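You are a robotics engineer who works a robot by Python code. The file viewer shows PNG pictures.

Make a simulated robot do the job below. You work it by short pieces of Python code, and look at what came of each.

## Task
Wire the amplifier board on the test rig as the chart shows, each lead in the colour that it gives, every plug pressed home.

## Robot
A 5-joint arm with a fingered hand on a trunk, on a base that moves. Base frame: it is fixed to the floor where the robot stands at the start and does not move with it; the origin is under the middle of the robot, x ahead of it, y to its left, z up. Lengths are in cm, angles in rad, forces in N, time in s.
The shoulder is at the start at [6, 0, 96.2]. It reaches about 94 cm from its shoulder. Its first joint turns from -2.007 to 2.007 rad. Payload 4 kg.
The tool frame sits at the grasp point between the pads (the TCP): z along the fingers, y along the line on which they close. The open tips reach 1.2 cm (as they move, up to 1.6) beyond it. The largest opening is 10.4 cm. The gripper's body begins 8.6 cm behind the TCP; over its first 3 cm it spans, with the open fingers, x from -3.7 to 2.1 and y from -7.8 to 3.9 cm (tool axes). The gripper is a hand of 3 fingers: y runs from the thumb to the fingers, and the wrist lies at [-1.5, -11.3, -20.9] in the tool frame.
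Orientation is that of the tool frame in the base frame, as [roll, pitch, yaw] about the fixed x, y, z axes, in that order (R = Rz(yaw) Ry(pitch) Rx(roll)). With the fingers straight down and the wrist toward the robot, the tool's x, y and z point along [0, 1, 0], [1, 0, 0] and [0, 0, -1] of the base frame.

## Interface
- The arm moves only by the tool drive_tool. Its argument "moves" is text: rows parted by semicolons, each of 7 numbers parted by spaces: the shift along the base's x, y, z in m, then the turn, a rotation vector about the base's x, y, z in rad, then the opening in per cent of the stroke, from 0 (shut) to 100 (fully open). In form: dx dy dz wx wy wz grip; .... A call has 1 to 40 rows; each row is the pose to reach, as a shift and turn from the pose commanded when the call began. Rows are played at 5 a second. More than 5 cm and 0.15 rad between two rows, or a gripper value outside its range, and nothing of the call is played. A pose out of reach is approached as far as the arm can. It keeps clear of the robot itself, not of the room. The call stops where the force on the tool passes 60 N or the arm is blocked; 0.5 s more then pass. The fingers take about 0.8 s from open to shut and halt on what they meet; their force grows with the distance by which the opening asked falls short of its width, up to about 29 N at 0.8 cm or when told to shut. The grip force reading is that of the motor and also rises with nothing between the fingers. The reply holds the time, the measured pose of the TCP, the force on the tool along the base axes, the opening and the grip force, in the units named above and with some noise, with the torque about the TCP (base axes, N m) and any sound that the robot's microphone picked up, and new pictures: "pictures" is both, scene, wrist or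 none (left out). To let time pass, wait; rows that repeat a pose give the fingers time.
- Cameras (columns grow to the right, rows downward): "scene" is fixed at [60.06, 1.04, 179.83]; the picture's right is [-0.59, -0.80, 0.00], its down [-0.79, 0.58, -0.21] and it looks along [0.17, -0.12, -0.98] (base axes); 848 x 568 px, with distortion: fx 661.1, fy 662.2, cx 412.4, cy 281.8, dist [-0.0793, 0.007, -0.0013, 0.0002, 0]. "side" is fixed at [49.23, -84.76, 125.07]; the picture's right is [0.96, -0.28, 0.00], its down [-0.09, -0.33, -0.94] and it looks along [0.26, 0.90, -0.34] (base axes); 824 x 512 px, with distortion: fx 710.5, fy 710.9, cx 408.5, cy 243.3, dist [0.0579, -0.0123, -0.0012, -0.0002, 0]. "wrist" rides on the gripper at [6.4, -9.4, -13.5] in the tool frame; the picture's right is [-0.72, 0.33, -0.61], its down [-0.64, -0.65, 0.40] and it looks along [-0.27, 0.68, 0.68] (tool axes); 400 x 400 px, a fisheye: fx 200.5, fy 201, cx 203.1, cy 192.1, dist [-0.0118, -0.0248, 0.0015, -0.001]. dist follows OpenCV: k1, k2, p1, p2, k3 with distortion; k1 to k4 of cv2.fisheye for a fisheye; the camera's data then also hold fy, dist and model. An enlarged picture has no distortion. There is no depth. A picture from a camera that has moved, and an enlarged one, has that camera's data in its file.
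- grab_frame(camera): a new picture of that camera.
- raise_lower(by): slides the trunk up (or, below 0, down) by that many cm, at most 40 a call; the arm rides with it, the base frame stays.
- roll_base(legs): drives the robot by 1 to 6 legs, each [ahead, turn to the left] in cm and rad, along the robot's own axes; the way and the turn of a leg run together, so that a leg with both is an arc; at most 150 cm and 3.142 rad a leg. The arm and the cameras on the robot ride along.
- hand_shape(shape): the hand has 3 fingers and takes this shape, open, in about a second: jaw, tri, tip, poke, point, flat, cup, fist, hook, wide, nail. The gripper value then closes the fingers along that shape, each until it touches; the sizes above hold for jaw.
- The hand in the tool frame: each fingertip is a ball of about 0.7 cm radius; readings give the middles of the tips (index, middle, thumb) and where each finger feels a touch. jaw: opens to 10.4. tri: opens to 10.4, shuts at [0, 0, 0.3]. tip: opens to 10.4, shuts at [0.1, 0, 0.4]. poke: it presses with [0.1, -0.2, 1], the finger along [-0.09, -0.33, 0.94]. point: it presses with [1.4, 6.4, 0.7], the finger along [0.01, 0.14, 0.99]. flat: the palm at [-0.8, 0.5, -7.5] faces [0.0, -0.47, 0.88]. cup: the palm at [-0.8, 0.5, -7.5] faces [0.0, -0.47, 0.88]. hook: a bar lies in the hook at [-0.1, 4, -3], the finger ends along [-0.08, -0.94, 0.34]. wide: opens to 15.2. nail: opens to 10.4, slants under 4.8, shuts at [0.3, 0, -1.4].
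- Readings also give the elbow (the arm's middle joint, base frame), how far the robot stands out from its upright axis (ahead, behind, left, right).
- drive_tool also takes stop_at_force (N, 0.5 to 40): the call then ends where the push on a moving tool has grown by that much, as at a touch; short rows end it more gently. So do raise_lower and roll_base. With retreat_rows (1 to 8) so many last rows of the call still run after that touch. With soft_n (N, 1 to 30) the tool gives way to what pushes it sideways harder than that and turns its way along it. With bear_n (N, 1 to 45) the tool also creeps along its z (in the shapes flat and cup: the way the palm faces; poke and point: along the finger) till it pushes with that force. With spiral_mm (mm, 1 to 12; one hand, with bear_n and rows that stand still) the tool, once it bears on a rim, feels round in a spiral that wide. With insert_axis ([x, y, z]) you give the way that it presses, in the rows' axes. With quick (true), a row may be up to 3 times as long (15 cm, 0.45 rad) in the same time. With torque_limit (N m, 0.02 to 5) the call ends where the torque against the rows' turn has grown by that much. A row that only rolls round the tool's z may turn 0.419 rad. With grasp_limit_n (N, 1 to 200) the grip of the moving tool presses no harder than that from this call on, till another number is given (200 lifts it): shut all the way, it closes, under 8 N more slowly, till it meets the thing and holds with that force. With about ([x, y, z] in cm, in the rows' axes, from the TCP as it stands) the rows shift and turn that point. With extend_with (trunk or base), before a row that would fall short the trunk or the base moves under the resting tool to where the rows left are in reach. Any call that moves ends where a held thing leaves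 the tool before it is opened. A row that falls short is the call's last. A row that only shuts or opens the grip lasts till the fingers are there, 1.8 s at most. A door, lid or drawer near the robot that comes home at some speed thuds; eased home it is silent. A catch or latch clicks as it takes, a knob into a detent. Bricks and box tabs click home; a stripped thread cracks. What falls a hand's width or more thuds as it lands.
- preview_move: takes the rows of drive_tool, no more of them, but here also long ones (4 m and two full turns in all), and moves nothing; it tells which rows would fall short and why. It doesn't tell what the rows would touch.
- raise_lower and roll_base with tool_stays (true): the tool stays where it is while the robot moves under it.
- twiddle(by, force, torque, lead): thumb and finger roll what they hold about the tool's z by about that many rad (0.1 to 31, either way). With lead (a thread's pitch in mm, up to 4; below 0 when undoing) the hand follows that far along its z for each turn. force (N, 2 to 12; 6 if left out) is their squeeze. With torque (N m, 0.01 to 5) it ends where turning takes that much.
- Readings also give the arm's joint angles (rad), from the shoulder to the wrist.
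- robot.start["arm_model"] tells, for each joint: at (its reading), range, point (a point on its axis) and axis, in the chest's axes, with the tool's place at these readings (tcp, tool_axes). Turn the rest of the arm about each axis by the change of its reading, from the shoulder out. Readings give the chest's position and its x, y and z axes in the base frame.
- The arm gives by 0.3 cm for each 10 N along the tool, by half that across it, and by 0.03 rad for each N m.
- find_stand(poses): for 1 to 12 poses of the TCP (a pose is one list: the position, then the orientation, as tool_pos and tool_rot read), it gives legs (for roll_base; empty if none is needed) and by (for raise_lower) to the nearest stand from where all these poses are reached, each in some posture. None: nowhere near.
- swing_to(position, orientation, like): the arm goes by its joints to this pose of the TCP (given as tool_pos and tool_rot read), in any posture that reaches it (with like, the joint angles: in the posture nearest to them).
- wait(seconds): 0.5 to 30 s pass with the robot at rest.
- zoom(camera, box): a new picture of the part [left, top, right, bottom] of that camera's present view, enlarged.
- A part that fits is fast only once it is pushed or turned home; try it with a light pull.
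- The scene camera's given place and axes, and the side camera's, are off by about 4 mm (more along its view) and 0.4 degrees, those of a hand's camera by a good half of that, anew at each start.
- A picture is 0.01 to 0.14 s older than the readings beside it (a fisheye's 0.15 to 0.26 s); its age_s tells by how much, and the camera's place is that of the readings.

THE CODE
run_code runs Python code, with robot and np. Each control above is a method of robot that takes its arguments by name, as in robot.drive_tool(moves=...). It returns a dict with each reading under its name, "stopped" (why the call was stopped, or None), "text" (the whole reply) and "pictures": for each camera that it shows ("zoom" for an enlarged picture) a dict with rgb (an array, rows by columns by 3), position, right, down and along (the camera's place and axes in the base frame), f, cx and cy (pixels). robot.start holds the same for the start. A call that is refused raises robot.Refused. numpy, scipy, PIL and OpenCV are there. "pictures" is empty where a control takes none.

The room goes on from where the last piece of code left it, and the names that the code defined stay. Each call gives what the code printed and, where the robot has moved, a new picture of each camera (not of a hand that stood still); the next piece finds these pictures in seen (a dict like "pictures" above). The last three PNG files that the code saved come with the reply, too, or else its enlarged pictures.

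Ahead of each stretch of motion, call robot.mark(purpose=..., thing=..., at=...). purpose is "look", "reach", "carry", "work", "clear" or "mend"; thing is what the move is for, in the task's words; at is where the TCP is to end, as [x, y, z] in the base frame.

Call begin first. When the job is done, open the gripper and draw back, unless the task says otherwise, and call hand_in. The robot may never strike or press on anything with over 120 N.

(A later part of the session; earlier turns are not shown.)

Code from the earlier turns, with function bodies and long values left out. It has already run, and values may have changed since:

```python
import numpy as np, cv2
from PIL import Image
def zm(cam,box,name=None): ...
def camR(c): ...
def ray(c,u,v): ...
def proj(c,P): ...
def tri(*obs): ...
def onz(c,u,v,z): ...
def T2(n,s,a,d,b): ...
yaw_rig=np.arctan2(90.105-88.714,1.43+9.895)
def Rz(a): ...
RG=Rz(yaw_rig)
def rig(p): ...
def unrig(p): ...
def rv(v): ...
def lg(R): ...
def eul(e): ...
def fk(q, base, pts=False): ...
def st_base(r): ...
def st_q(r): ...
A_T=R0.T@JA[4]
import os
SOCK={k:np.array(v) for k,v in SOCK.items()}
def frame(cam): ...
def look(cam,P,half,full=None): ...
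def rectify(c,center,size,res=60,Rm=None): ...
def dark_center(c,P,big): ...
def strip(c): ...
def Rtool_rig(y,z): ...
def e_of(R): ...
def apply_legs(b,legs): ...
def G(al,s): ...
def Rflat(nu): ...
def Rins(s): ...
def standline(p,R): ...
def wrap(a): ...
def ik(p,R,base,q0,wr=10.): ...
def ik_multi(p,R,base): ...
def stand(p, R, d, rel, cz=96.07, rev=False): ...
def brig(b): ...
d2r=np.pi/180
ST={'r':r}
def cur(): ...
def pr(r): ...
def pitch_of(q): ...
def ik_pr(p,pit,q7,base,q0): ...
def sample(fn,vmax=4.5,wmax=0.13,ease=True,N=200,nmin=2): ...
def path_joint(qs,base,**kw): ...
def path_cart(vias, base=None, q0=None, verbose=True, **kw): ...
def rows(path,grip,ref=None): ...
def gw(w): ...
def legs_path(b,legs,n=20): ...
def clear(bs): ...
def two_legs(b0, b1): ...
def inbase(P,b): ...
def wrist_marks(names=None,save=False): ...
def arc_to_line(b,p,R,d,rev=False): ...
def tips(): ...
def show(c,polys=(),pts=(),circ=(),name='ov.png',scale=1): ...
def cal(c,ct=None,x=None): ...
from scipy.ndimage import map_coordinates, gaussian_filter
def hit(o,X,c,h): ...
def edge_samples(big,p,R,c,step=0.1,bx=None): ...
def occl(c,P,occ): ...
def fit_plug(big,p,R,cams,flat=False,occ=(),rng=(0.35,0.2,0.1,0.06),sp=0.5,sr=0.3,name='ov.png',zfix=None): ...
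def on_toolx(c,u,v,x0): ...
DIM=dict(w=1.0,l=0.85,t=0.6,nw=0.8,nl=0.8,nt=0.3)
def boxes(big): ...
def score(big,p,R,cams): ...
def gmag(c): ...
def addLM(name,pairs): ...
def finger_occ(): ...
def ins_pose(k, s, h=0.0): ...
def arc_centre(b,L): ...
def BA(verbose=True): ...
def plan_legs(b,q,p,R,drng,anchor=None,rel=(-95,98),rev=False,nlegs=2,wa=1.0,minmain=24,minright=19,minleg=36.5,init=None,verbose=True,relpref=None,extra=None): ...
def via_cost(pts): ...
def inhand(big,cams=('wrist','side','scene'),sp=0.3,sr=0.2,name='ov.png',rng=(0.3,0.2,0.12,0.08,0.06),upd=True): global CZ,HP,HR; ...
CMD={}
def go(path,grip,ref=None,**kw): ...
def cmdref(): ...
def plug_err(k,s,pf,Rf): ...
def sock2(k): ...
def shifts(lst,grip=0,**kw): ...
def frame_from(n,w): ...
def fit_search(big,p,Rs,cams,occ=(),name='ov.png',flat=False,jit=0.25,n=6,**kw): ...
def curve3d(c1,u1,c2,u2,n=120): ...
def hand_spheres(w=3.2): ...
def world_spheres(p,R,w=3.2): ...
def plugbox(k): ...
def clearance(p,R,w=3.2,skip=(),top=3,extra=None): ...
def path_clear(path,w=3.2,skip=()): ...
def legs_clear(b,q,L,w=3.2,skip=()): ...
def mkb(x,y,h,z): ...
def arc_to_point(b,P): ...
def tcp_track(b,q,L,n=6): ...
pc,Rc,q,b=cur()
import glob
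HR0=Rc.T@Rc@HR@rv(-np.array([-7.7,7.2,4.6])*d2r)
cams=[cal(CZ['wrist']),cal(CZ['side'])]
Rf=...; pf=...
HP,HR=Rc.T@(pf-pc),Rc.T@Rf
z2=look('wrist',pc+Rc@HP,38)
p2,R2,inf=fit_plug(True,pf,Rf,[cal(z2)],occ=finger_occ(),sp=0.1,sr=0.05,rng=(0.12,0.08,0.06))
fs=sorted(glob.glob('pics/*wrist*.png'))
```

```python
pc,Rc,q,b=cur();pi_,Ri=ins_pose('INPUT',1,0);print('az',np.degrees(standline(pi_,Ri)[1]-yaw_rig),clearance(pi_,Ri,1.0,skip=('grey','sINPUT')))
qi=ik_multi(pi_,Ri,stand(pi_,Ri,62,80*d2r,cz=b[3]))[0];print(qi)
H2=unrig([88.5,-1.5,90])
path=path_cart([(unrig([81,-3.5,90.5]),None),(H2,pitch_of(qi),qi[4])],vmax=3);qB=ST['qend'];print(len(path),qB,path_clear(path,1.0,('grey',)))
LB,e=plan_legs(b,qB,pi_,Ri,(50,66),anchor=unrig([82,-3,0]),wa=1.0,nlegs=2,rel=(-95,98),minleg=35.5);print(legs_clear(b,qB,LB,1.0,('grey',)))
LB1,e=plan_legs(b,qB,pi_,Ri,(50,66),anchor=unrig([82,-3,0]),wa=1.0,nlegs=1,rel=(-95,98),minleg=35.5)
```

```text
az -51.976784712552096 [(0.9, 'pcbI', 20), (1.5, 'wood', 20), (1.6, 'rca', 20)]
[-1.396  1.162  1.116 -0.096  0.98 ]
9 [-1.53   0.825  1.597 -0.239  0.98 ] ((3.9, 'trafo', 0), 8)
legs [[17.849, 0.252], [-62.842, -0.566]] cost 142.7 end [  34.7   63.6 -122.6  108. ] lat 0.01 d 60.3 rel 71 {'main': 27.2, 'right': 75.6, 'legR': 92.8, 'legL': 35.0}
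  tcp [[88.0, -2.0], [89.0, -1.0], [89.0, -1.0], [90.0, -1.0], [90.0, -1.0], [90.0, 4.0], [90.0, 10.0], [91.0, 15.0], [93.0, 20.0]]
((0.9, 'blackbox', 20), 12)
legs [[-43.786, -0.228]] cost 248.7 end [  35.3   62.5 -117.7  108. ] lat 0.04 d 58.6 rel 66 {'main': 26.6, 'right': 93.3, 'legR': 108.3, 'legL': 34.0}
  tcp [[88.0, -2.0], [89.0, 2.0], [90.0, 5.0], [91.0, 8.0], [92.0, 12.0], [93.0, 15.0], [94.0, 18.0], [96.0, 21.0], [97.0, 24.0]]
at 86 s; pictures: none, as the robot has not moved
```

```python
def tether(c,rmax,rmin=6,wt=6,xmax=90):
    def g(L,P,T):
        d=np.linalg.norm(T-c[:2],axis=1);return list(wt*np.maximum(0,d-rmax))+list(wt*0.5*np.maximum(0,rmin-d))+list(wt*np.maximum(0,(T@RG[:2,:2])[:,0]-xmax))
    return g
res=[]
for h in [(80,-14),(82,-10),(84,-17),(78,-18),(84,-4)]:
    qB=ik_pr(unrig([*h,90.5]),pitch_of(qi),qi[4],b,qi);print(h,qB)
    LB,e=plan_legs(b,qB,pi_,Ri,(50,67),nlegs=2,rel=(-95,98),minleg=35.3,extra=tether(SOCK['IN'],16),init=[[-30,-0.1],[-14,-0.5]]);res.append((h,qB,LB,e))
```

```text
(80, -14) [-1.32   0.735  1.76  -0.313  0.98 ]
legs [[-2.932, 0.084], [-40.72, -0.488]] cost 174.3 end [  36.4   61.6 -127.7  108. ] lat 0.12 d 58.2 rel 76 {'main': 25.5, 'right': 93.3, 'legR': 108.3, 'legL': 32.7}
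  tcp [[80.0, -14.0], [81.0, -12.0], [82.0, -10.0], [83.0, -8.0], [83.0, -6.0], [82.0, -3.0], [80.0, -1.0], [79.0, 2.0], [78.0, 5.0]]
(82, -10) [-1.385  0.739  1.751 -0.308  0.98 ]
legs [[-1.348, 0.151], [-42.504, -0.622]] cost 193.2 end [  36.6   61.4 -131.6  108. ] lat 0.13 d 58.3 rel 80 {'main': 25.3, 'right': 93.3, 'legR': 108.3, 'legL': 32.4}
  tcp [[82.0, -10.0], [83.0, -7.0], [84.0, -5.0], [85.0, -2.0], [86.0, 1.0], [84.0, 1.0], [82.0, 2.0], [80.0, 3.0], [78.0, 5.0]]
(84, -17) [-1.31   0.84   1.546 -0.204  0.98 ]
legs [[-32.645, -0.119], [-11.786, -0.204]] cost 107.1 end [  35.    63.3 -123.1  108. ] lat 0.02 d 59.9 rel 71 {'main': 26.9, 'right': 93.3, 'legR': 108.3, 'legL': 34.6}
  tcp [[84.0, -17.0], [85.0, -11.0], [86.0, -5.0], [87.0, 1.0], [89.0, 7.0], [88.0, 6.0], [86.0, 6.0], [85.0, 6.0], [84.0, 6.0]]
(78, -18) [-1.255  0.737  1.756 -0.311  0.98 ]
legs [[-3.168, 0.043], [-40.445, -0.385]] cost 142.3 end [  36.1   61.8 -124.2  108. ] lat 0.11 d 58.2 rel 72 {'main': 25.8, 'right': 93.3, 'legR': 108.3, 'legL': 33.1}
  tcp [[78.0, -18.0], [79.0, -17.0], [79.0, -15.0], [80.0, -14.0], [80.0, -12.0], [79.0, -8.0], [78.0, -4.0], [78.0, 0.0], [78.0, 5.0]]
(84, -4) [-1.476  0.737  1.756 -0.311  0.98 ]
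legs [[13.34, 0.353], [-57.207, -0.891]] cost 269.2 end [  37.3   60.6 -135.4  108. ] lat 0.14 d 57.6 rel 83 {'main': 24.6, 'right': 80.1, 'legR': 96.4, 'legL': 31.5}
  tcp [[84.0, -4.0], [85.0, -1.0], [86.0, 1.0], [87.0, 4.0], [88.0, 7.0], [86.0, 6.0], [84.0, 5.0], [82.0, 5.0], [79.0, 5.0]]
at 86 s; pictures: none, as the robot has not moved
```

```python
H2=unrig([82.6,-20,90.5])
path=path_cart([(H2,pitch_of(qi),qi[4])],vmax=3);qB=ST['qend'];print(len(path),qB,path_clear(path,1.0,('grey',)))
Ri2=Rz(1.0*d2r)@Ri
LB,e=plan_legs(b,qB,pi_,Ri2,(50,67),nlegs=2,rel=(-95,98),minleg=35.3,extra=tether(SOCK['IN'],15.5,4),init=[[-25,-0.1],[-18,-0.15]]);print(legs_clear(b,qB,LB,1.0,('grey',)))
r=go(path,0)
pf,Rf=inhand(True,('wrist',),sp=0.15,sr=0.05)
```

```text
8 [-1.266  0.844  1.538 -0.2    0.98 ] ((7.5, 'sTONE', 0), 7)
legs [[-26.357, -0.078], [-16.644, -0.184]] cost 22.9 end [  34.    62.2 -119.5  108. ] lat 0.0 d 59.4 rel 69 {'main': 27.9, 'right': 93.3, 'legR': 108.3, 'legL': 35.1}
  tcp [[83.0, -20.0], [83.0, -15.0], [84.0, -10.0], [86.0, -5.0], [87.0, 0.0], [86.0, 2.0], [85.0, 3.0], [85.0, 4.0], [84.0, 6.0]]
((2.9, 'blackbox', 20), 16)
t 88.7 stopped None | tcp rig [ 82.661 -20.057  90.35 ] F [ 0.6 -0.6  0.6] tq [0.03, -0.02, -0.02] w 0.95 gf 19.6 | base [  19.5   21.8 -104.6  108. ] q [-1.265  0.85   1.536 -0.206  0.981]
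    fingertips: [[0.06, 1.12, 0.24], [-0.84, -0.13, -5.88], [-0.03, -0.91, 0.17]]
    touch: [[0.09, 0.7, 0.24], -, [-0.03, -0.37, 0.19]]
    joints allow a turn about the tool's z of: [0.0, 0.0]
hp [0.731 0.161 0.782] was [0.724 0.156 0.583] rot (plug axes) [-0.1 -1.1 -0.6] {'n': 73, 'inl': 0.93} alpha 5.2 plug at [ 83.732 -19.912  90.278]
at 89 s; pictures: scene, wrist, side, ov.png
```

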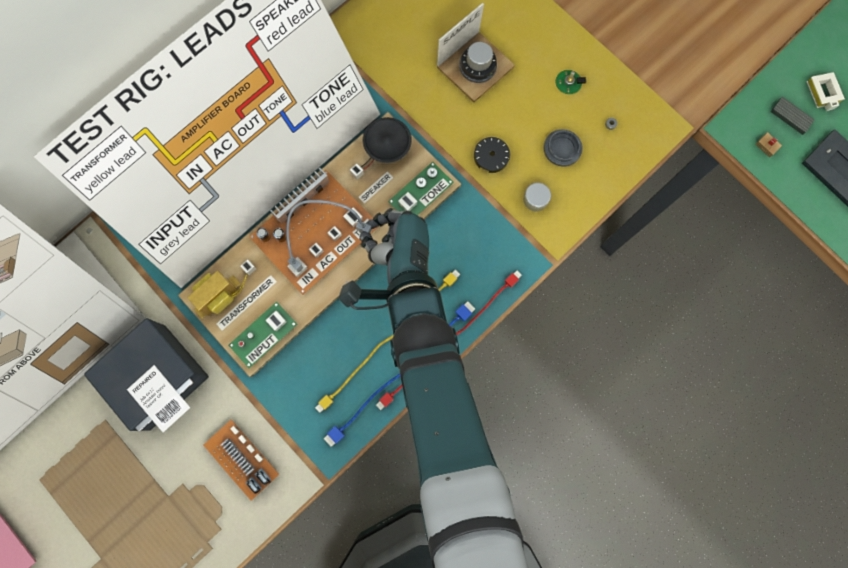

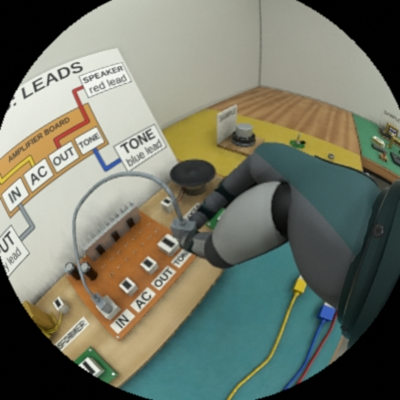

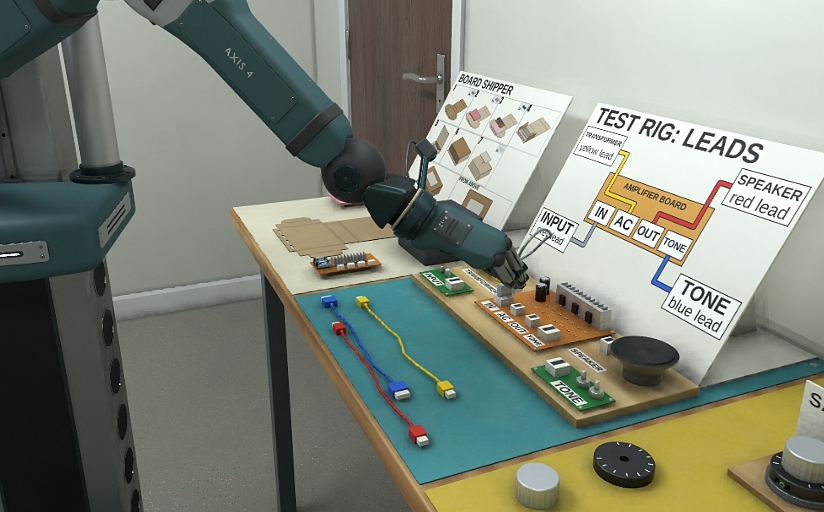

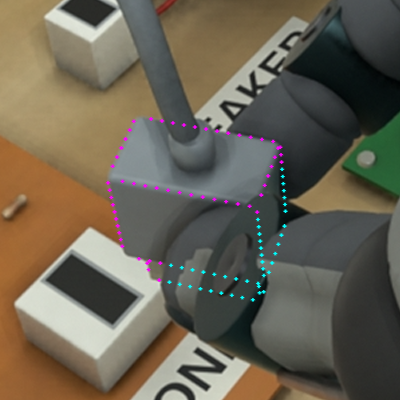

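```python
HP=np.array([0.724,0.156,0.62])
r=pr(robot.roll_base(legs=LB))
pf,Rf=inhand(True,sp=0.2,sr=0.08)
pc,Rc,q,b=cur();pi_,Ri=ins_pose('INPUT',1,0);o=ik_multi(pi_,Ri,b);print(o[0],o[1],np.degrees(rig(o[2])))
```

```text
t 91.7 stopped None | tcp rig [84.237  5.733 90.31 ] F [0.3 0.1 0. ] tq [0.02, 0.03, 0.01] w 0.95 gf 19.8 | base [  34.1   62.3 -119.5  108. ] q [-1.265  0.85   1.536 -0.206  0.981]
    fingertips: [[0.06, 1.12, 0.24], [-0.84, -0.13, -5.88], [-0.03, -0.91, 0.17]]
    touch: [[0.17, 0.75, 0.33], -, [0.04, -0.4, 0.15]]
hp [0.69  0.138 0.867] was [0.724 0.156 0.62 ] rot (plug axes) [ 1.2 -6.3  2.6] {'n': 200, 'inl': 0.8} alpha 12.6 plug at [85.336  5.618 90.148]
[-1.192  1.085  1.309 -0.243  1.074] 0.004684518140957162 [ 2.172 -2.699  5.24 ]
at 92 s; pictures: scene, wrist, side, ov.png
```

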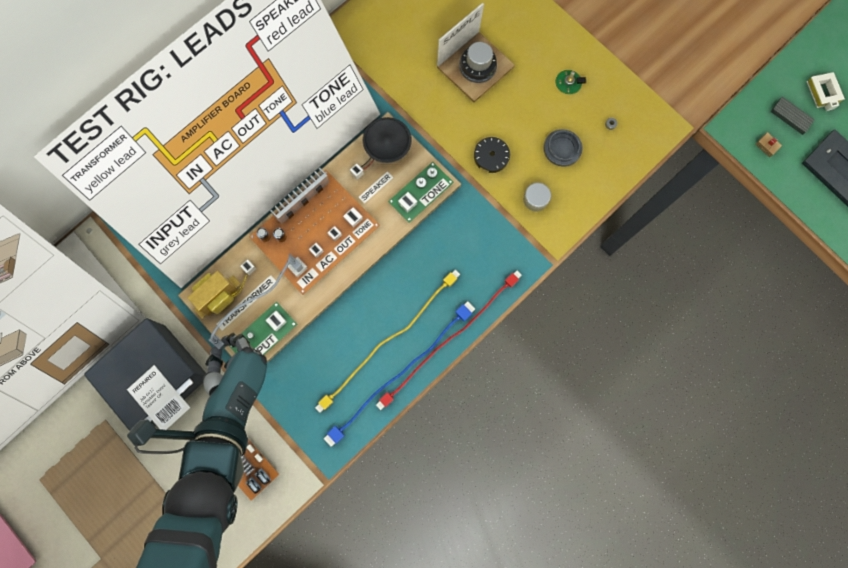

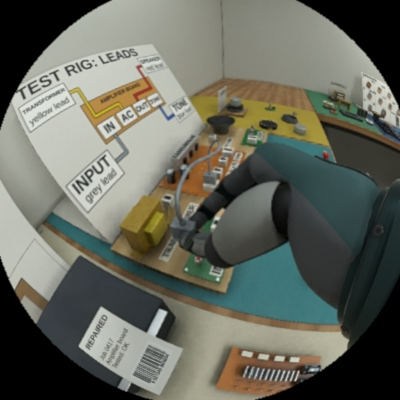

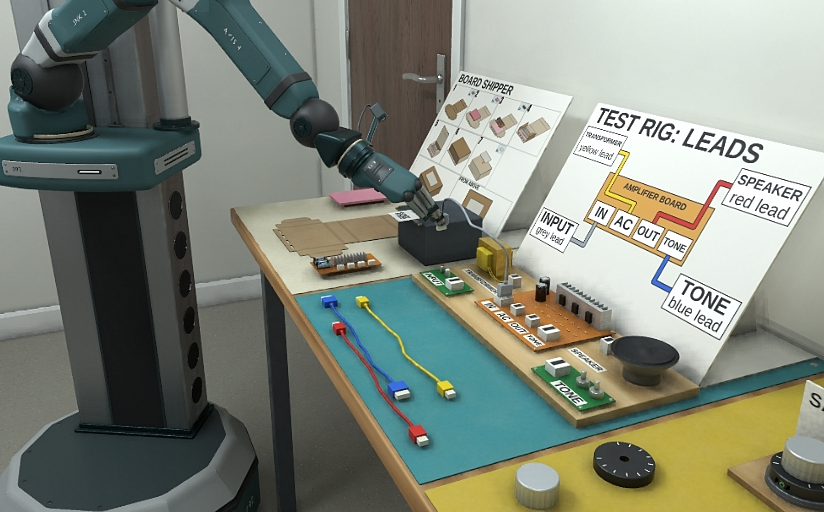

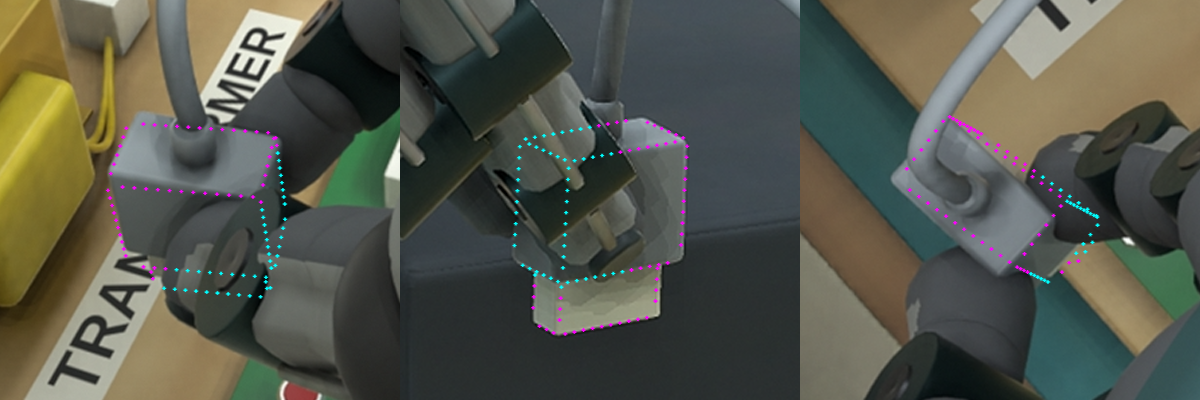

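```python
def score(big,p,R,cams,occ=()):
    tot=0
    for c,gm in cams:
        E=edge_samples(big,p,R,c,0.1);P=p+E[:,:3]@R.T;k=~occl(c,P,occ);E=E[k];P=P[k]
        if len(E)<3: continue
        u=proj(c,P);t=proj(c,P+0.05*E[:,3:6]@R.T)-u;t/=np.linalg.norm(t,axis=1)[:,None]
        g=np.sqrt(sum((-t[:,1]*map_coordinates(gm[1][...,ch],[u[:,1],u[:,0]],order=1)+t[:,0]*map_coordinates(gm[0][...,ch],[u[:,1],u[:,0]],order=1))**2 for ch in range(3)))
        tot+=(np.sqrt(g)*E[:,6]).sum()/(E[:,6].sum()+5)
    return tot
def gmag(c):
    im=gaussian_filter(c['rgb'].astype(float),(1.3,1.3,0));return np.gradient(im,axis=(0,1))
def fit_search(big,p,Rs,cams,occ=(),name='ov.png',flat=False,jit=0.25,n=6,rj=0.05,**kw):
    cg=[(c,gmag(c)) for c in cams];best=None;rs=np.random.RandomState(1)
    for R in Rs:
        for i in range(n):
            o=fit_plug(big,p+(rs.randn(3)*jit*(np.array([1,1,0]) if flat else 1) if i else 0),R if (flat or not i) else rv(rs.randn(3)*rj)@R,cams,occ=occ,name=None,flat=flat,**kw);sc=score(big,o[0],o[1],cg,occ)
            if best is None or sc>best[0]: best=(sc,o)
    o=fit_plug(big,best[1][0],best[1][1],cams,occ=occ,name=name,rng=(0.08,0.06),flat=flat,**{k:v for k,v in kw.items() if k!='rng'})
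    R=RG.T@o[1];print('score',round(best[0],2),'centre',rig(o[0]),'w',R[:,0],'n',R[:,1],'u',R[:,2],'nu',round(np.degrees(np.arctan2(R[1,1],R[0,1])),1),o[2]);return o[:2]
def inhand(big,cams=('side','scene'),n=8,jit=0.15,name='ov.png',**kw):
    global HP,HR,CZ
    pc,Rc,q,b=cur();CZ={c:look(c,pc+Rc@HP,{'wrist':38,'side':58,'scene':60}[c]) for c in cams}
    pf,Rf=fit_search(big,pc+Rc@HP,[Rc@HR],[cal(z) for z in CZ.values()],occ=finger_occ(),n=n,jit=jit,rj=0.04,name=name,**kw)
    hp,hr=Rc.T@(pf-pc),Rc.T@Rf
    print('hp',hp,'was',HP,'rot (plug axes)',np.degrees(lg(HR.T@hr)).round(1))
    HP,HR=hp,hr
    return pf,Rf
HR=HR@rv(-np.array([1.2,-6.3,2.6])*d2r)
pf,Rf=inhand(True)
pc,Rc,q,b=cur();pi_,Ri=ins_pose('INPUT',1,0);o=ik_multi(pi_,Ri,b);print(o[0],o[1],np.degrees(rig(o[2])))
```

```text
score 7.76 centre [85.379  5.755 90.12 ] w [0.995 0.102 0.018] n [ 0.013  0.051 -0.999] u [-0.102  0.994  0.049] nu 76.0 {'n': 161, 'inl': 0.87}
hp [0.707 0.001 0.917] was [0.69  0.138 0.867] rot (plug axes) [ 3.   0.1 -0.3]
[-1.19   1.084  1.293 -0.226  0.96 ] 0.002097823421625283 [ 0.983 -1.227  2.35 ]
at 93 s; pictures: ov.png
```

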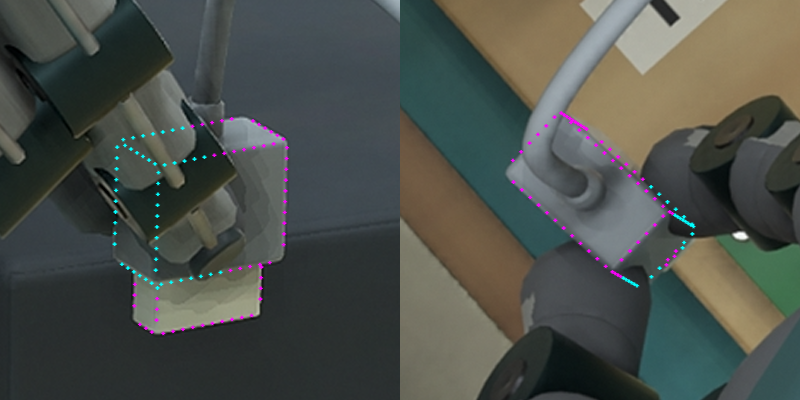

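```python
ph,Rh=ins_pose('INPUT',1,1.35)
path=path_cart([(ph+unrig([0,1.2,1.6]),None),(ph,Rh)],vmax=2.2);print(path_clear(path,1.0,('grey',)))
r=go(path,0)
pf,Rf=inhand(True,n=6);e,a=plug_err('INPUT',1,pf,Rf)
Image.fromarray(CZ['side']['rgb']).save('a.png')
```

```text
via [83.004 -1.561 85.364] q [-1.19   1.056  1.305 -0.209  0.96 ] err 0.0 [ 1.  -1.2  2.4]
((1.3, 'sINPUT', 20), 6)
t 94.4 stopped None | tcp rig [83.073 -1.609 85.64 ] F [-0.2  0.2  0.5] tq [0.02, 0.0, 0.01] w 0.95 gf 20.3 | base [  34.1   62.4 -119.5  108. ] q [-1.19   1.056  1.302 -0.208  0.965]
    fingertips: [[0.06, 1.12, 0.24], [-0.84, -0.13, -5.88], [-0.03, -0.91, 0.17]]
    touch: [[0.14, 0.69, 0.34], -, [0.03, -0.38, 0.18]]
    joints allow a turn about the tool's z of: [0.0, 0.0]
score 7.53 centre [84.118 -1.726 85.301] w [ 0.999  0.044 -0.001] n [ 0.001 -0.044 -0.999] u [-0.044  0.998 -0.044] nu -88.2 {'n': 164, 'inl': 0.89}
hp [0.526 0.055 0.97 ] was [0.707 0.001 0.917] rot (plug axes) [-3.6 -0.4  1.5]
nose tip from slot [-0.018 -0.133  0.705] tilt/yaw [-2.5 -0.   2.5]
at 94 s; pictures: scene, wrist, side, ov.png, a.png
```

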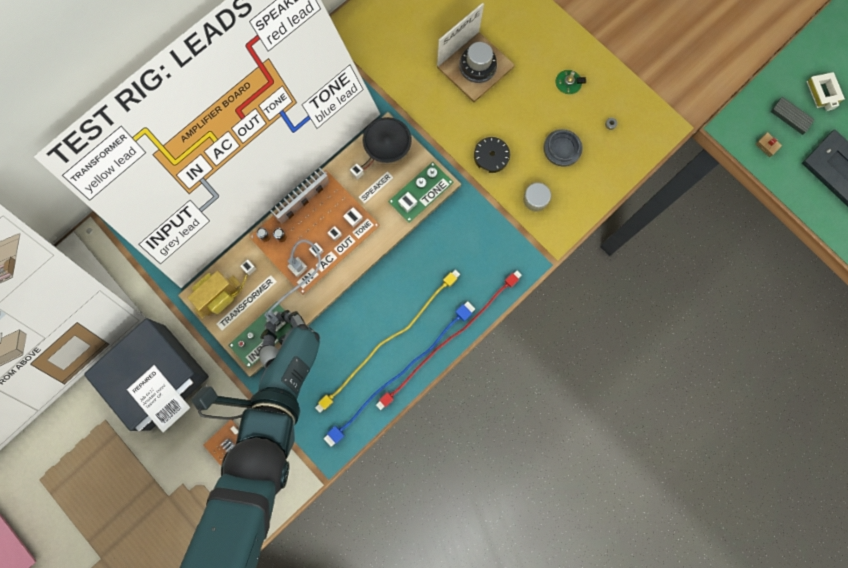

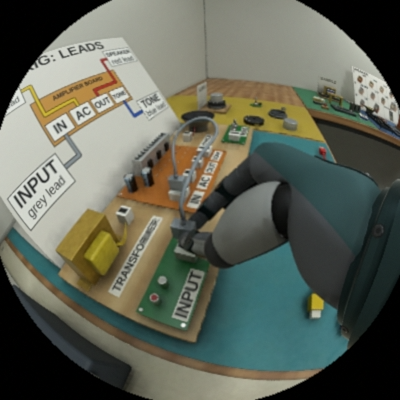

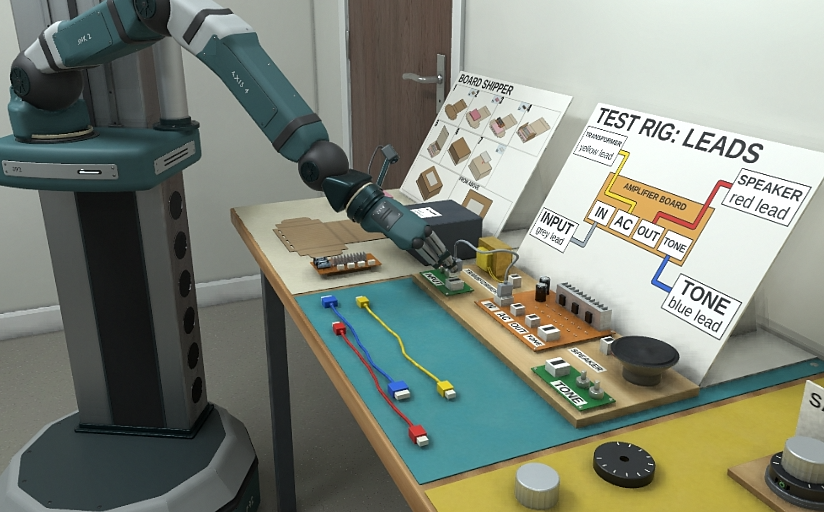

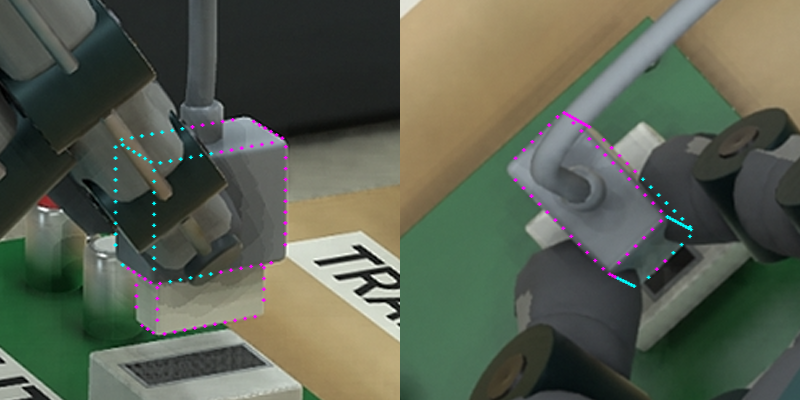

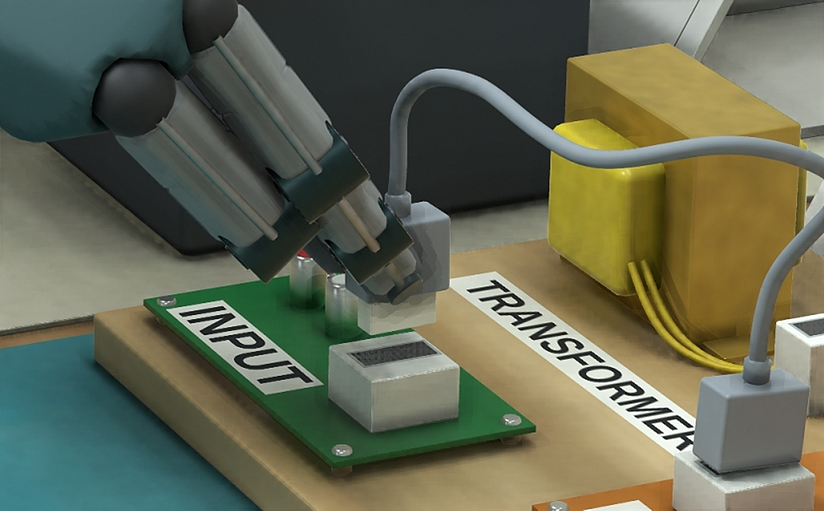

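```python
def approach(k,s,pf,Rf,depths,force,frac=1.0,**kw):
    pc,Rc,q,b=cur();tip=pf+Rf[:,1]*(DIM['l']+DIM['nl'])
    a=R_ax=Rc@A_T;m=np.cross(a,np.cross([0,0,1.],a));m/=np.linalg.norm(m)
    w=lg(Rins(s)@Rf.T)*frac;w=w-m*(w@m);dR=rv(w)
    d0=(tip+dR@(pc-tip))-pc;e=tip-SOCK[k];print('turn',np.degrees(rig(w)).round(1),'left',np.degrees(rig(lg(dR@Rf@Rins(s).T))).round(1))
    mv='; '.join(' '.join('%.5f'%v for v in np.r_[(d0+[-e[0],-e[1],-z])/100,w])+' 0' for z in depths)
    CMD['ok']=False
    return pr(robot.drive_tool(moves=mv,stop_at_force=force,**kw))
robot.mark(purpose='work',thing='grey lead, plug into socket INPUT',at=[float(v) for v in ins_pose('INPUT',1,0)[0]])
r=approach('INPUT',1,pf,Rf,(0.1,0.3,0.5,0.65,0.8,0.95,1.1,1.25,1.4,1.55),6,frac=0.8)
pf,Rf=inhand(True,n=6);e,a=plug_err('INPUT',1,pf,Rf)
Image.fromarray(CZ['side']['rgb']).save('a.png')
```

```text
turn [ 2.3 -0.4 -1.2] left [-0.2 -0.5  1.3]
t 96.8 stopped stopped in row 10: the force on the tool changed by as much as was asked; the commanded pose now lies on the row's line, as far along as the tool got | tcp rig [83.008 -1.571 84.51 ] F [-0.2 -2.1  2.4] tq [-0.07, -0.03, -0.02] w 0.95 gf 20.1 | base [  34.1   62.5 -119.5  108.2] q [-1.19   1.075  1.285 -0.185  0.998]
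    fingertips: [[0.06, 1.12, 0.24], [-0.84, -0.13, -5.88], [-0.03, -0.91, 0.17]]
    touch: [[0.05, 0.62, 0.35], -, [0.09, -0.31, 0.17]]
    joints allow a turn about the tool's z of: [0.0, 0.0]
    stopped in row 10: the force on the tool changed by as much as was asked; the commanded pose now lies on the row's line, as far along as the tool got
score 6.28 centre [84.071 -1.664 84.377] w [ 0.997 -0.002  0.076] n [ 0.076  0.023 -0.997] u [0.    1.    0.023] nu 16.8 {'n': 156, 'inl': 0.9}
hp [0.677 0.026 0.835] was [0.526 0.055 0.97 ] rot (plug axes) [ 1.8  1.5 -3.9]
nose tip from slot [ 0.057  0.039 -0.216] tilt/yaw [ 1.3 -4.3 -0.1]
at 97 s; pictures: scene, wrist, side, ov.png, a.png
```

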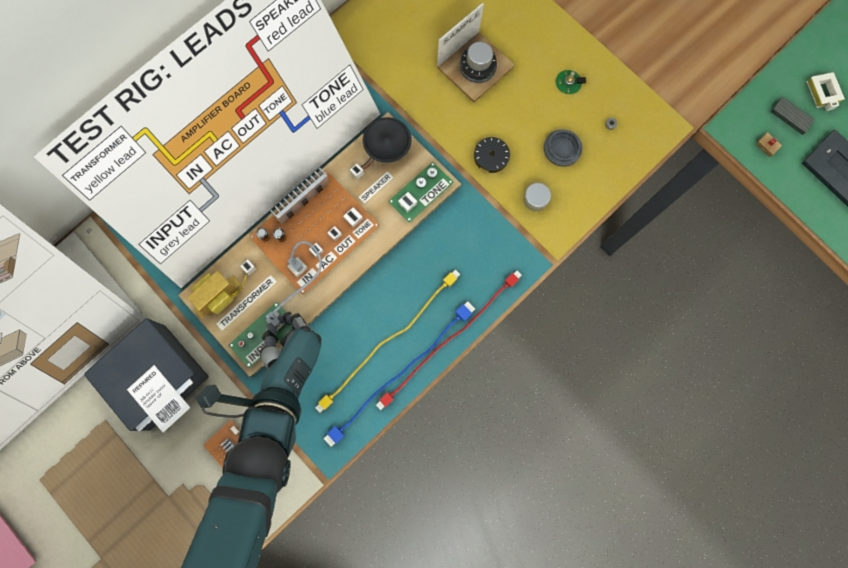

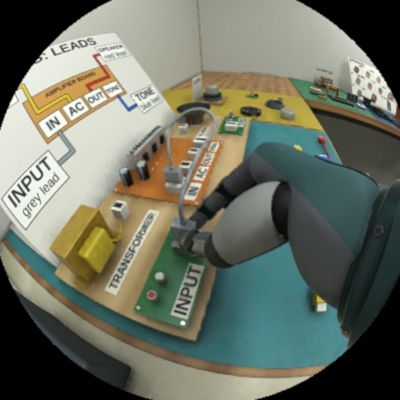

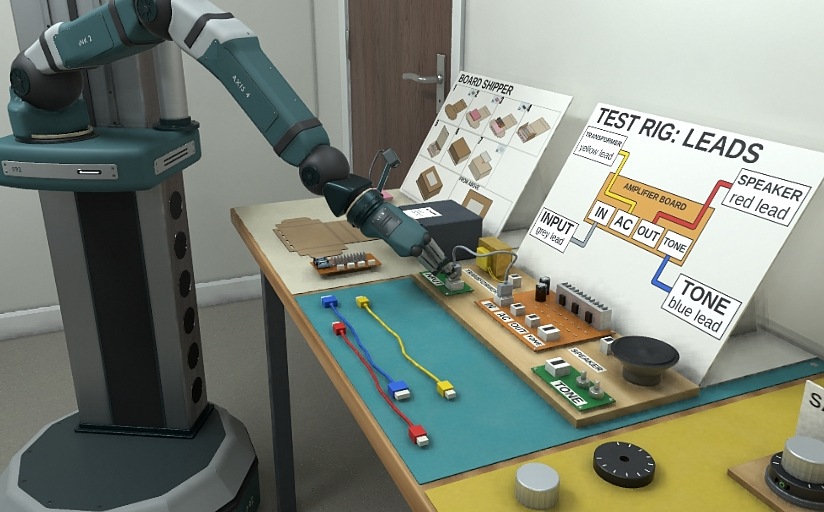

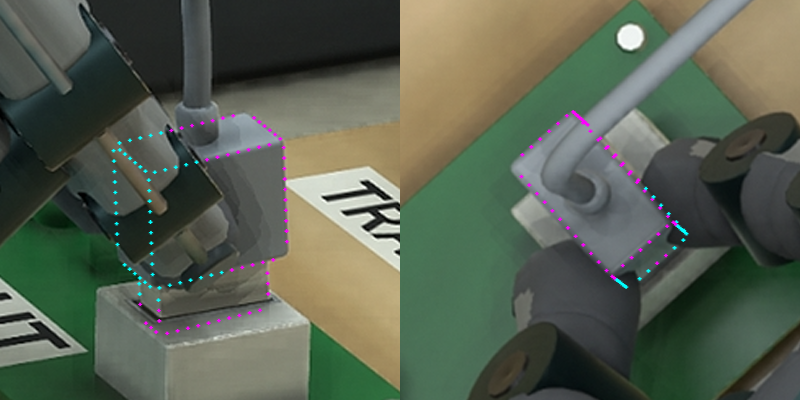

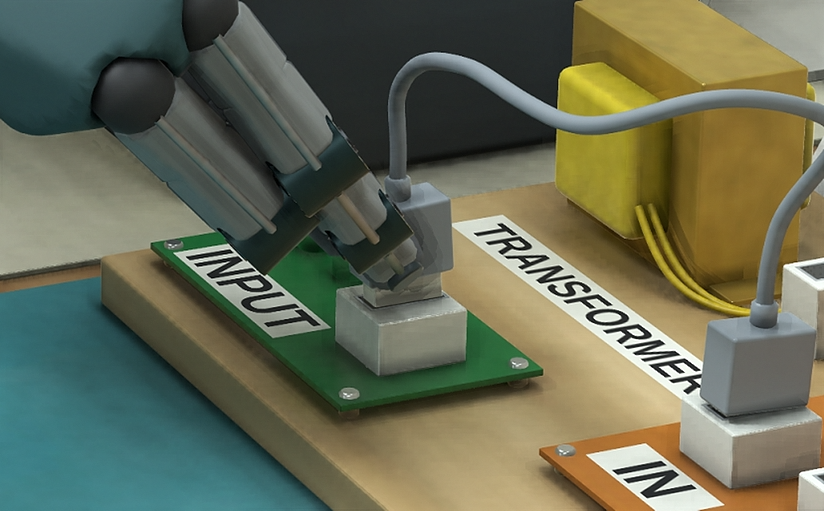

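```python
r=shifts([[min(0.18,0.25*z+0.05),-0.04,-z] for z in (0.15,0.3,0.45,0.6,0.75,0.9,1.05,1.2,1.35)],stop_at_force=18)
pf,Rf=inhand(True,n=6);e,a=plug_err('INPUT',1,pf,Rf)
Image.fromarray(CZ['side']['rgb']).save('a.png')
```

```text
t 99.0 stopped None | tcp rig [82.957 -1.575 83.99 ] F [-8.7  0.6 14.6] tq [0.0, -0.05, 0.02] w 0.96 gf 19.8 | base [  33.8   62.6 -119.5  108.1] q [-1.19   1.094  1.272 -0.195  0.998]
    fingertips: [[0.06, 1.12, 0.24], [-0.84, -0.13, -5.88], [0.09, -0.84, 0.13]]
    touch: [[0.1, 0.66, 0.32], -, [0.12, -0.38, 0.19]]
    joints allow a turn about the tool's z of: [0.0, 0.0]
score 6.43 centre [83.842 -1.658 84.1  ] w [0.972 0.03  0.234] n [ 0.232  0.035 -0.972] u [-0.037  0.999  0.027] nu 8.5 {'n': 138, 'inl': 0.91}
hp [0.715 0.029 0.539] was [0.677 0.026 0.835] rot (plug axes) [ 0.6 -2.2 -8.9]
nose tip from slot [ 0.086  0.065 -0.451] tilt/yaw [  1.8 -13.5   1.9]
at 99 s; pictures: scene, wrist, side, ov.png, a.png
```

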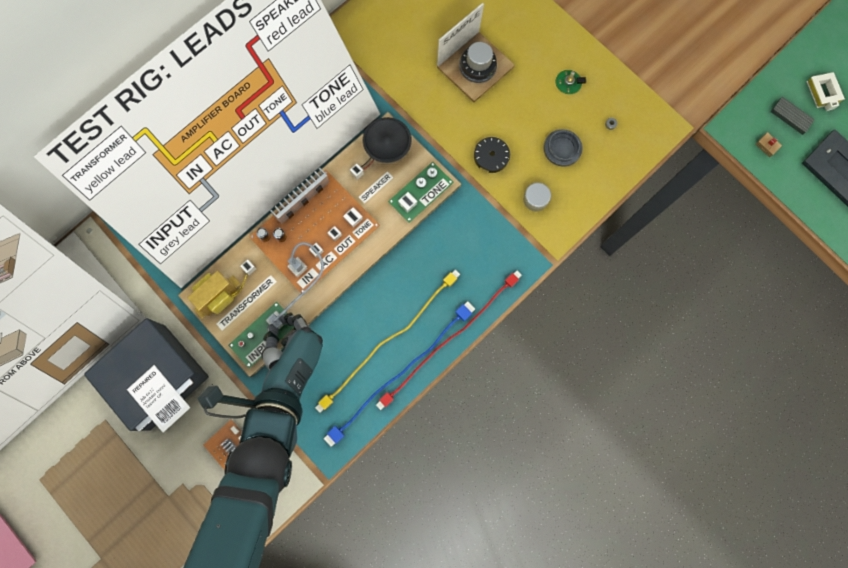

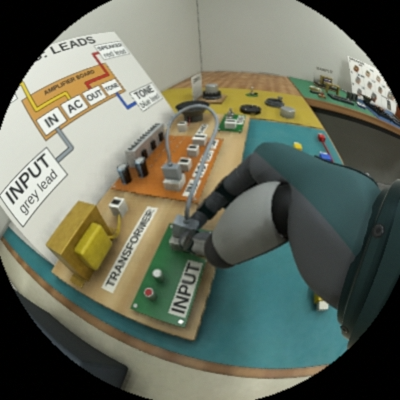

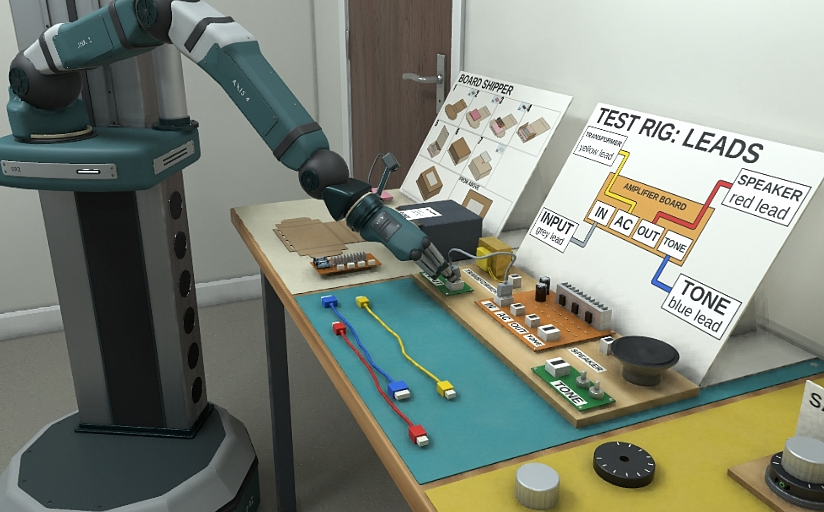

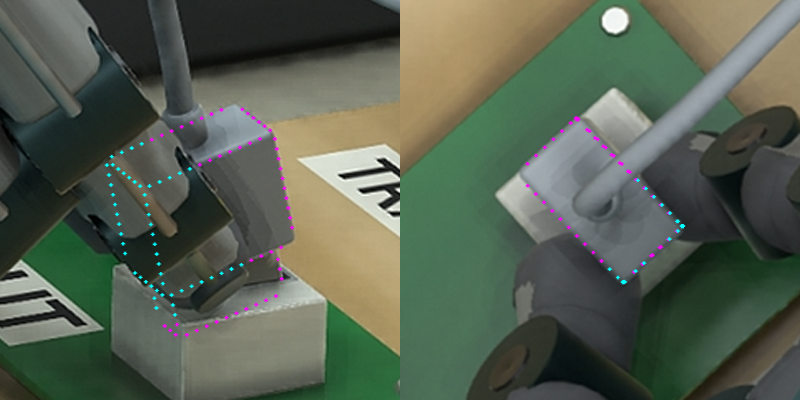

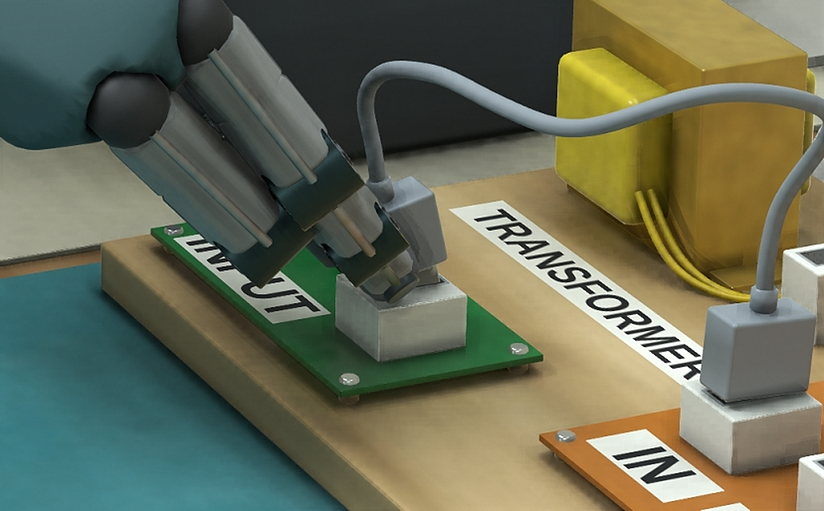

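```python
robot.mark(purpose='mend',thing='grey lead, tilted plug in socket INPUT',at=[float(v) for v in cur()[0]+unrig([1.1,0,0.4])])
r=shifts([[-0.05,0,0.3],[-0.05,0,0.6],[0,0,0.8],[0.05,0,0.85],[0.05,0,0.85]])
pf,Rf=inhand(True,n=6);e,a=plug_err('INPUT',1,pf,Rf)
```

```text
t 100.0 stopped None | tcp rig [82.932 -1.532 84.23 ] F [-5.6 -0.4  3.9] tq [-0.03, -0.03, -0.01] w 0.96 gf 19.9 | base [  33.9   62.5 -119.5  108.1] q [-1.19   1.086  1.272 -0.178  0.998]
    fingertips: [[0.06, 1.12, 0.24], [-0.84, -0.13, -5.88], [0.02, -0.77, 0.25]]
    touch: [[0.08, 0.67, 0.34], -, [0.01, -0.47, 0.21]]
    joints allow a turn about the tool's z of: [0.0, 0.0]
score 6.29 centre [83.98  -1.647 84.132] w [0.991 0.021 0.134] n [ 0.133  0.017 -0.991] u [-0.023  1.     0.014] nu 7.2 {'n': 144, 'inl': 0.91}
hp [0.694 0.05  0.798] was [0.715 0.029 0.539] rot (plug axes) [-1.3  0.7  5.4]
nose tip from slot [ 0.061  0.046 -0.451] tilt/yaw [ 0.9 -7.7  1.2]
at 100 s; pictures: scene, wrist, side, ov.png
```

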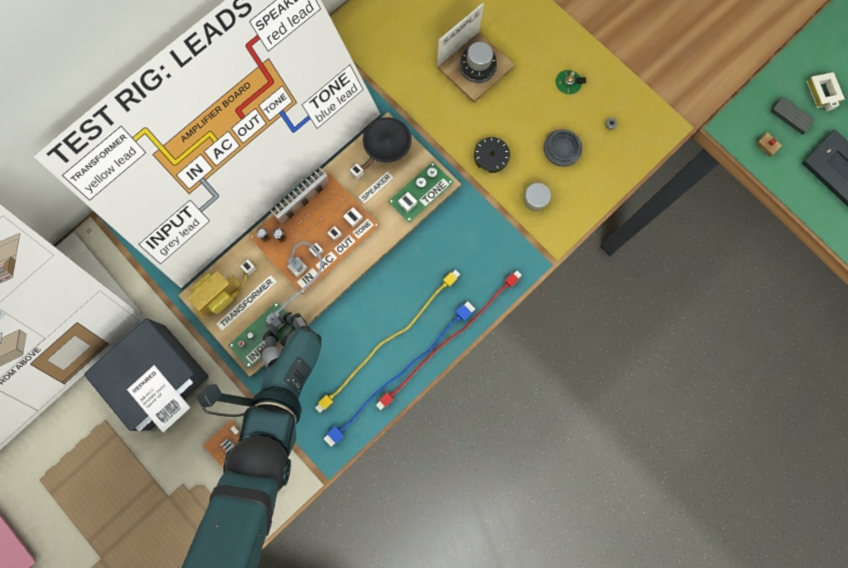

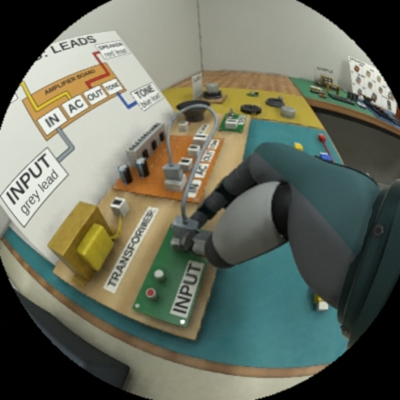

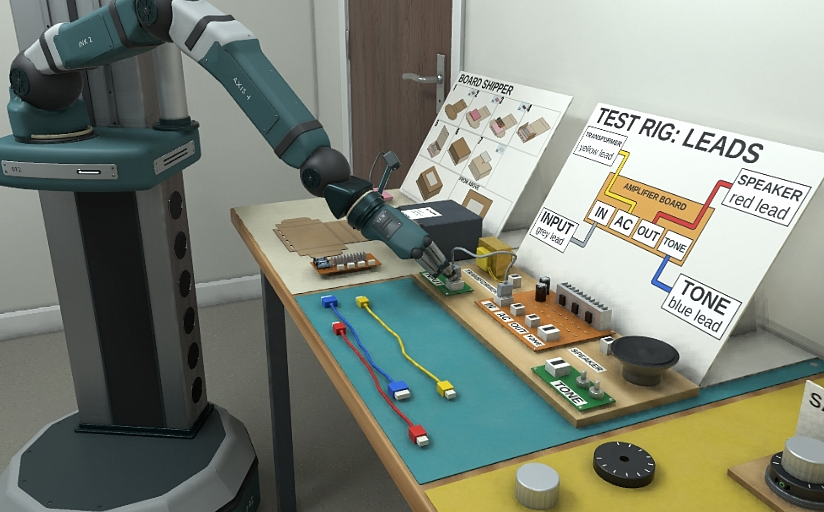

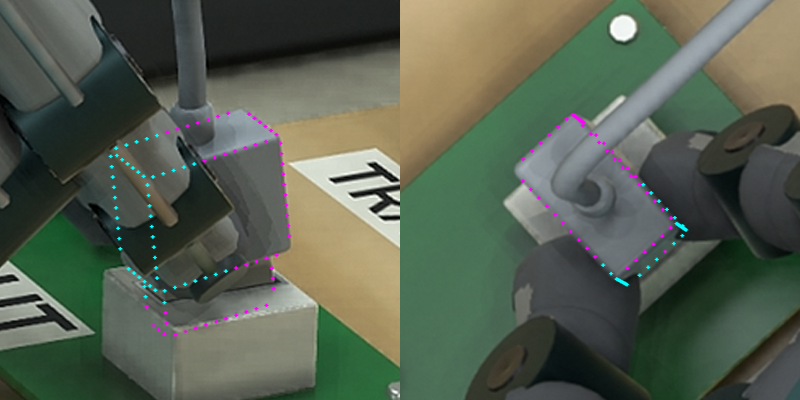

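```python
r=shifts([[-0.15,0,0.15],[-0.2,-0.03,0.2],[-0.2,-0.05,0.25],[0.1,-0.1,0.45],[0.5,-0.1,0.55],[0.75,-0.1,0.55]],grip=gw(2.2))
T=tips();print([rig(t) for t in T],rig((T[0]+T[2])/2))
pc,Rc,q,b=cur();HP,HR=Rc.T@(pf-pc),Rc.T@Rf
pf,Rf=inhand(True,n=5);e,a=plug_err('INPUT',1,pf,Rf);print(Rf.T@(T[0]-pf),Rf.T@(T[2]-pf))
```

```text
t 101.5 stopped None | tcp rig [83.848 -1.705 84.67 ] F [-0.1  0.7 -0.1] tq [0.0, 0.0, 0.01] w 2.25 gf 0.1 | base [  34.1   62.4 -119.5  108.1] q [-1.199  1.093  1.241 -0.154  1.002]
    fingertips: [[0.03, 1.83, 0.48], [-0.84, -0.44, -4.67], [-0.06, -1.9, 0.26]]
    joints allow a turn about the tool's z of: [0.0, 0.0]
[array([84.102, -3.554, 84.361]), array([80.041, -1.033, 87.457]), array([84.086,  0.183, 84.423])] [84.094 -1.685 84.392]
score 5.06 centre [83.964 -1.673 84.175] w [0.994 0.001 0.107] n [ 0.107 -0.043 -0.993] u [ 0.004  0.999 -0.043] nu -22.2 {'n': 181, 'inl': 0.95}
hp [-0.259 -0.042  0.436] was [-0.279 -0.069  0.477] rot (plug axes) [-3.4  1.1  1.6]
nose tip from slot [ 0.001 -0.079 -0.412] tilt/yaw [-2.5 -6.1 -0.1]
[ 0.155 -0.088 -1.886] [ 0.15  -0.314  1.844]
at 102 s; pictures: scene, wrist, side, ov.png
```

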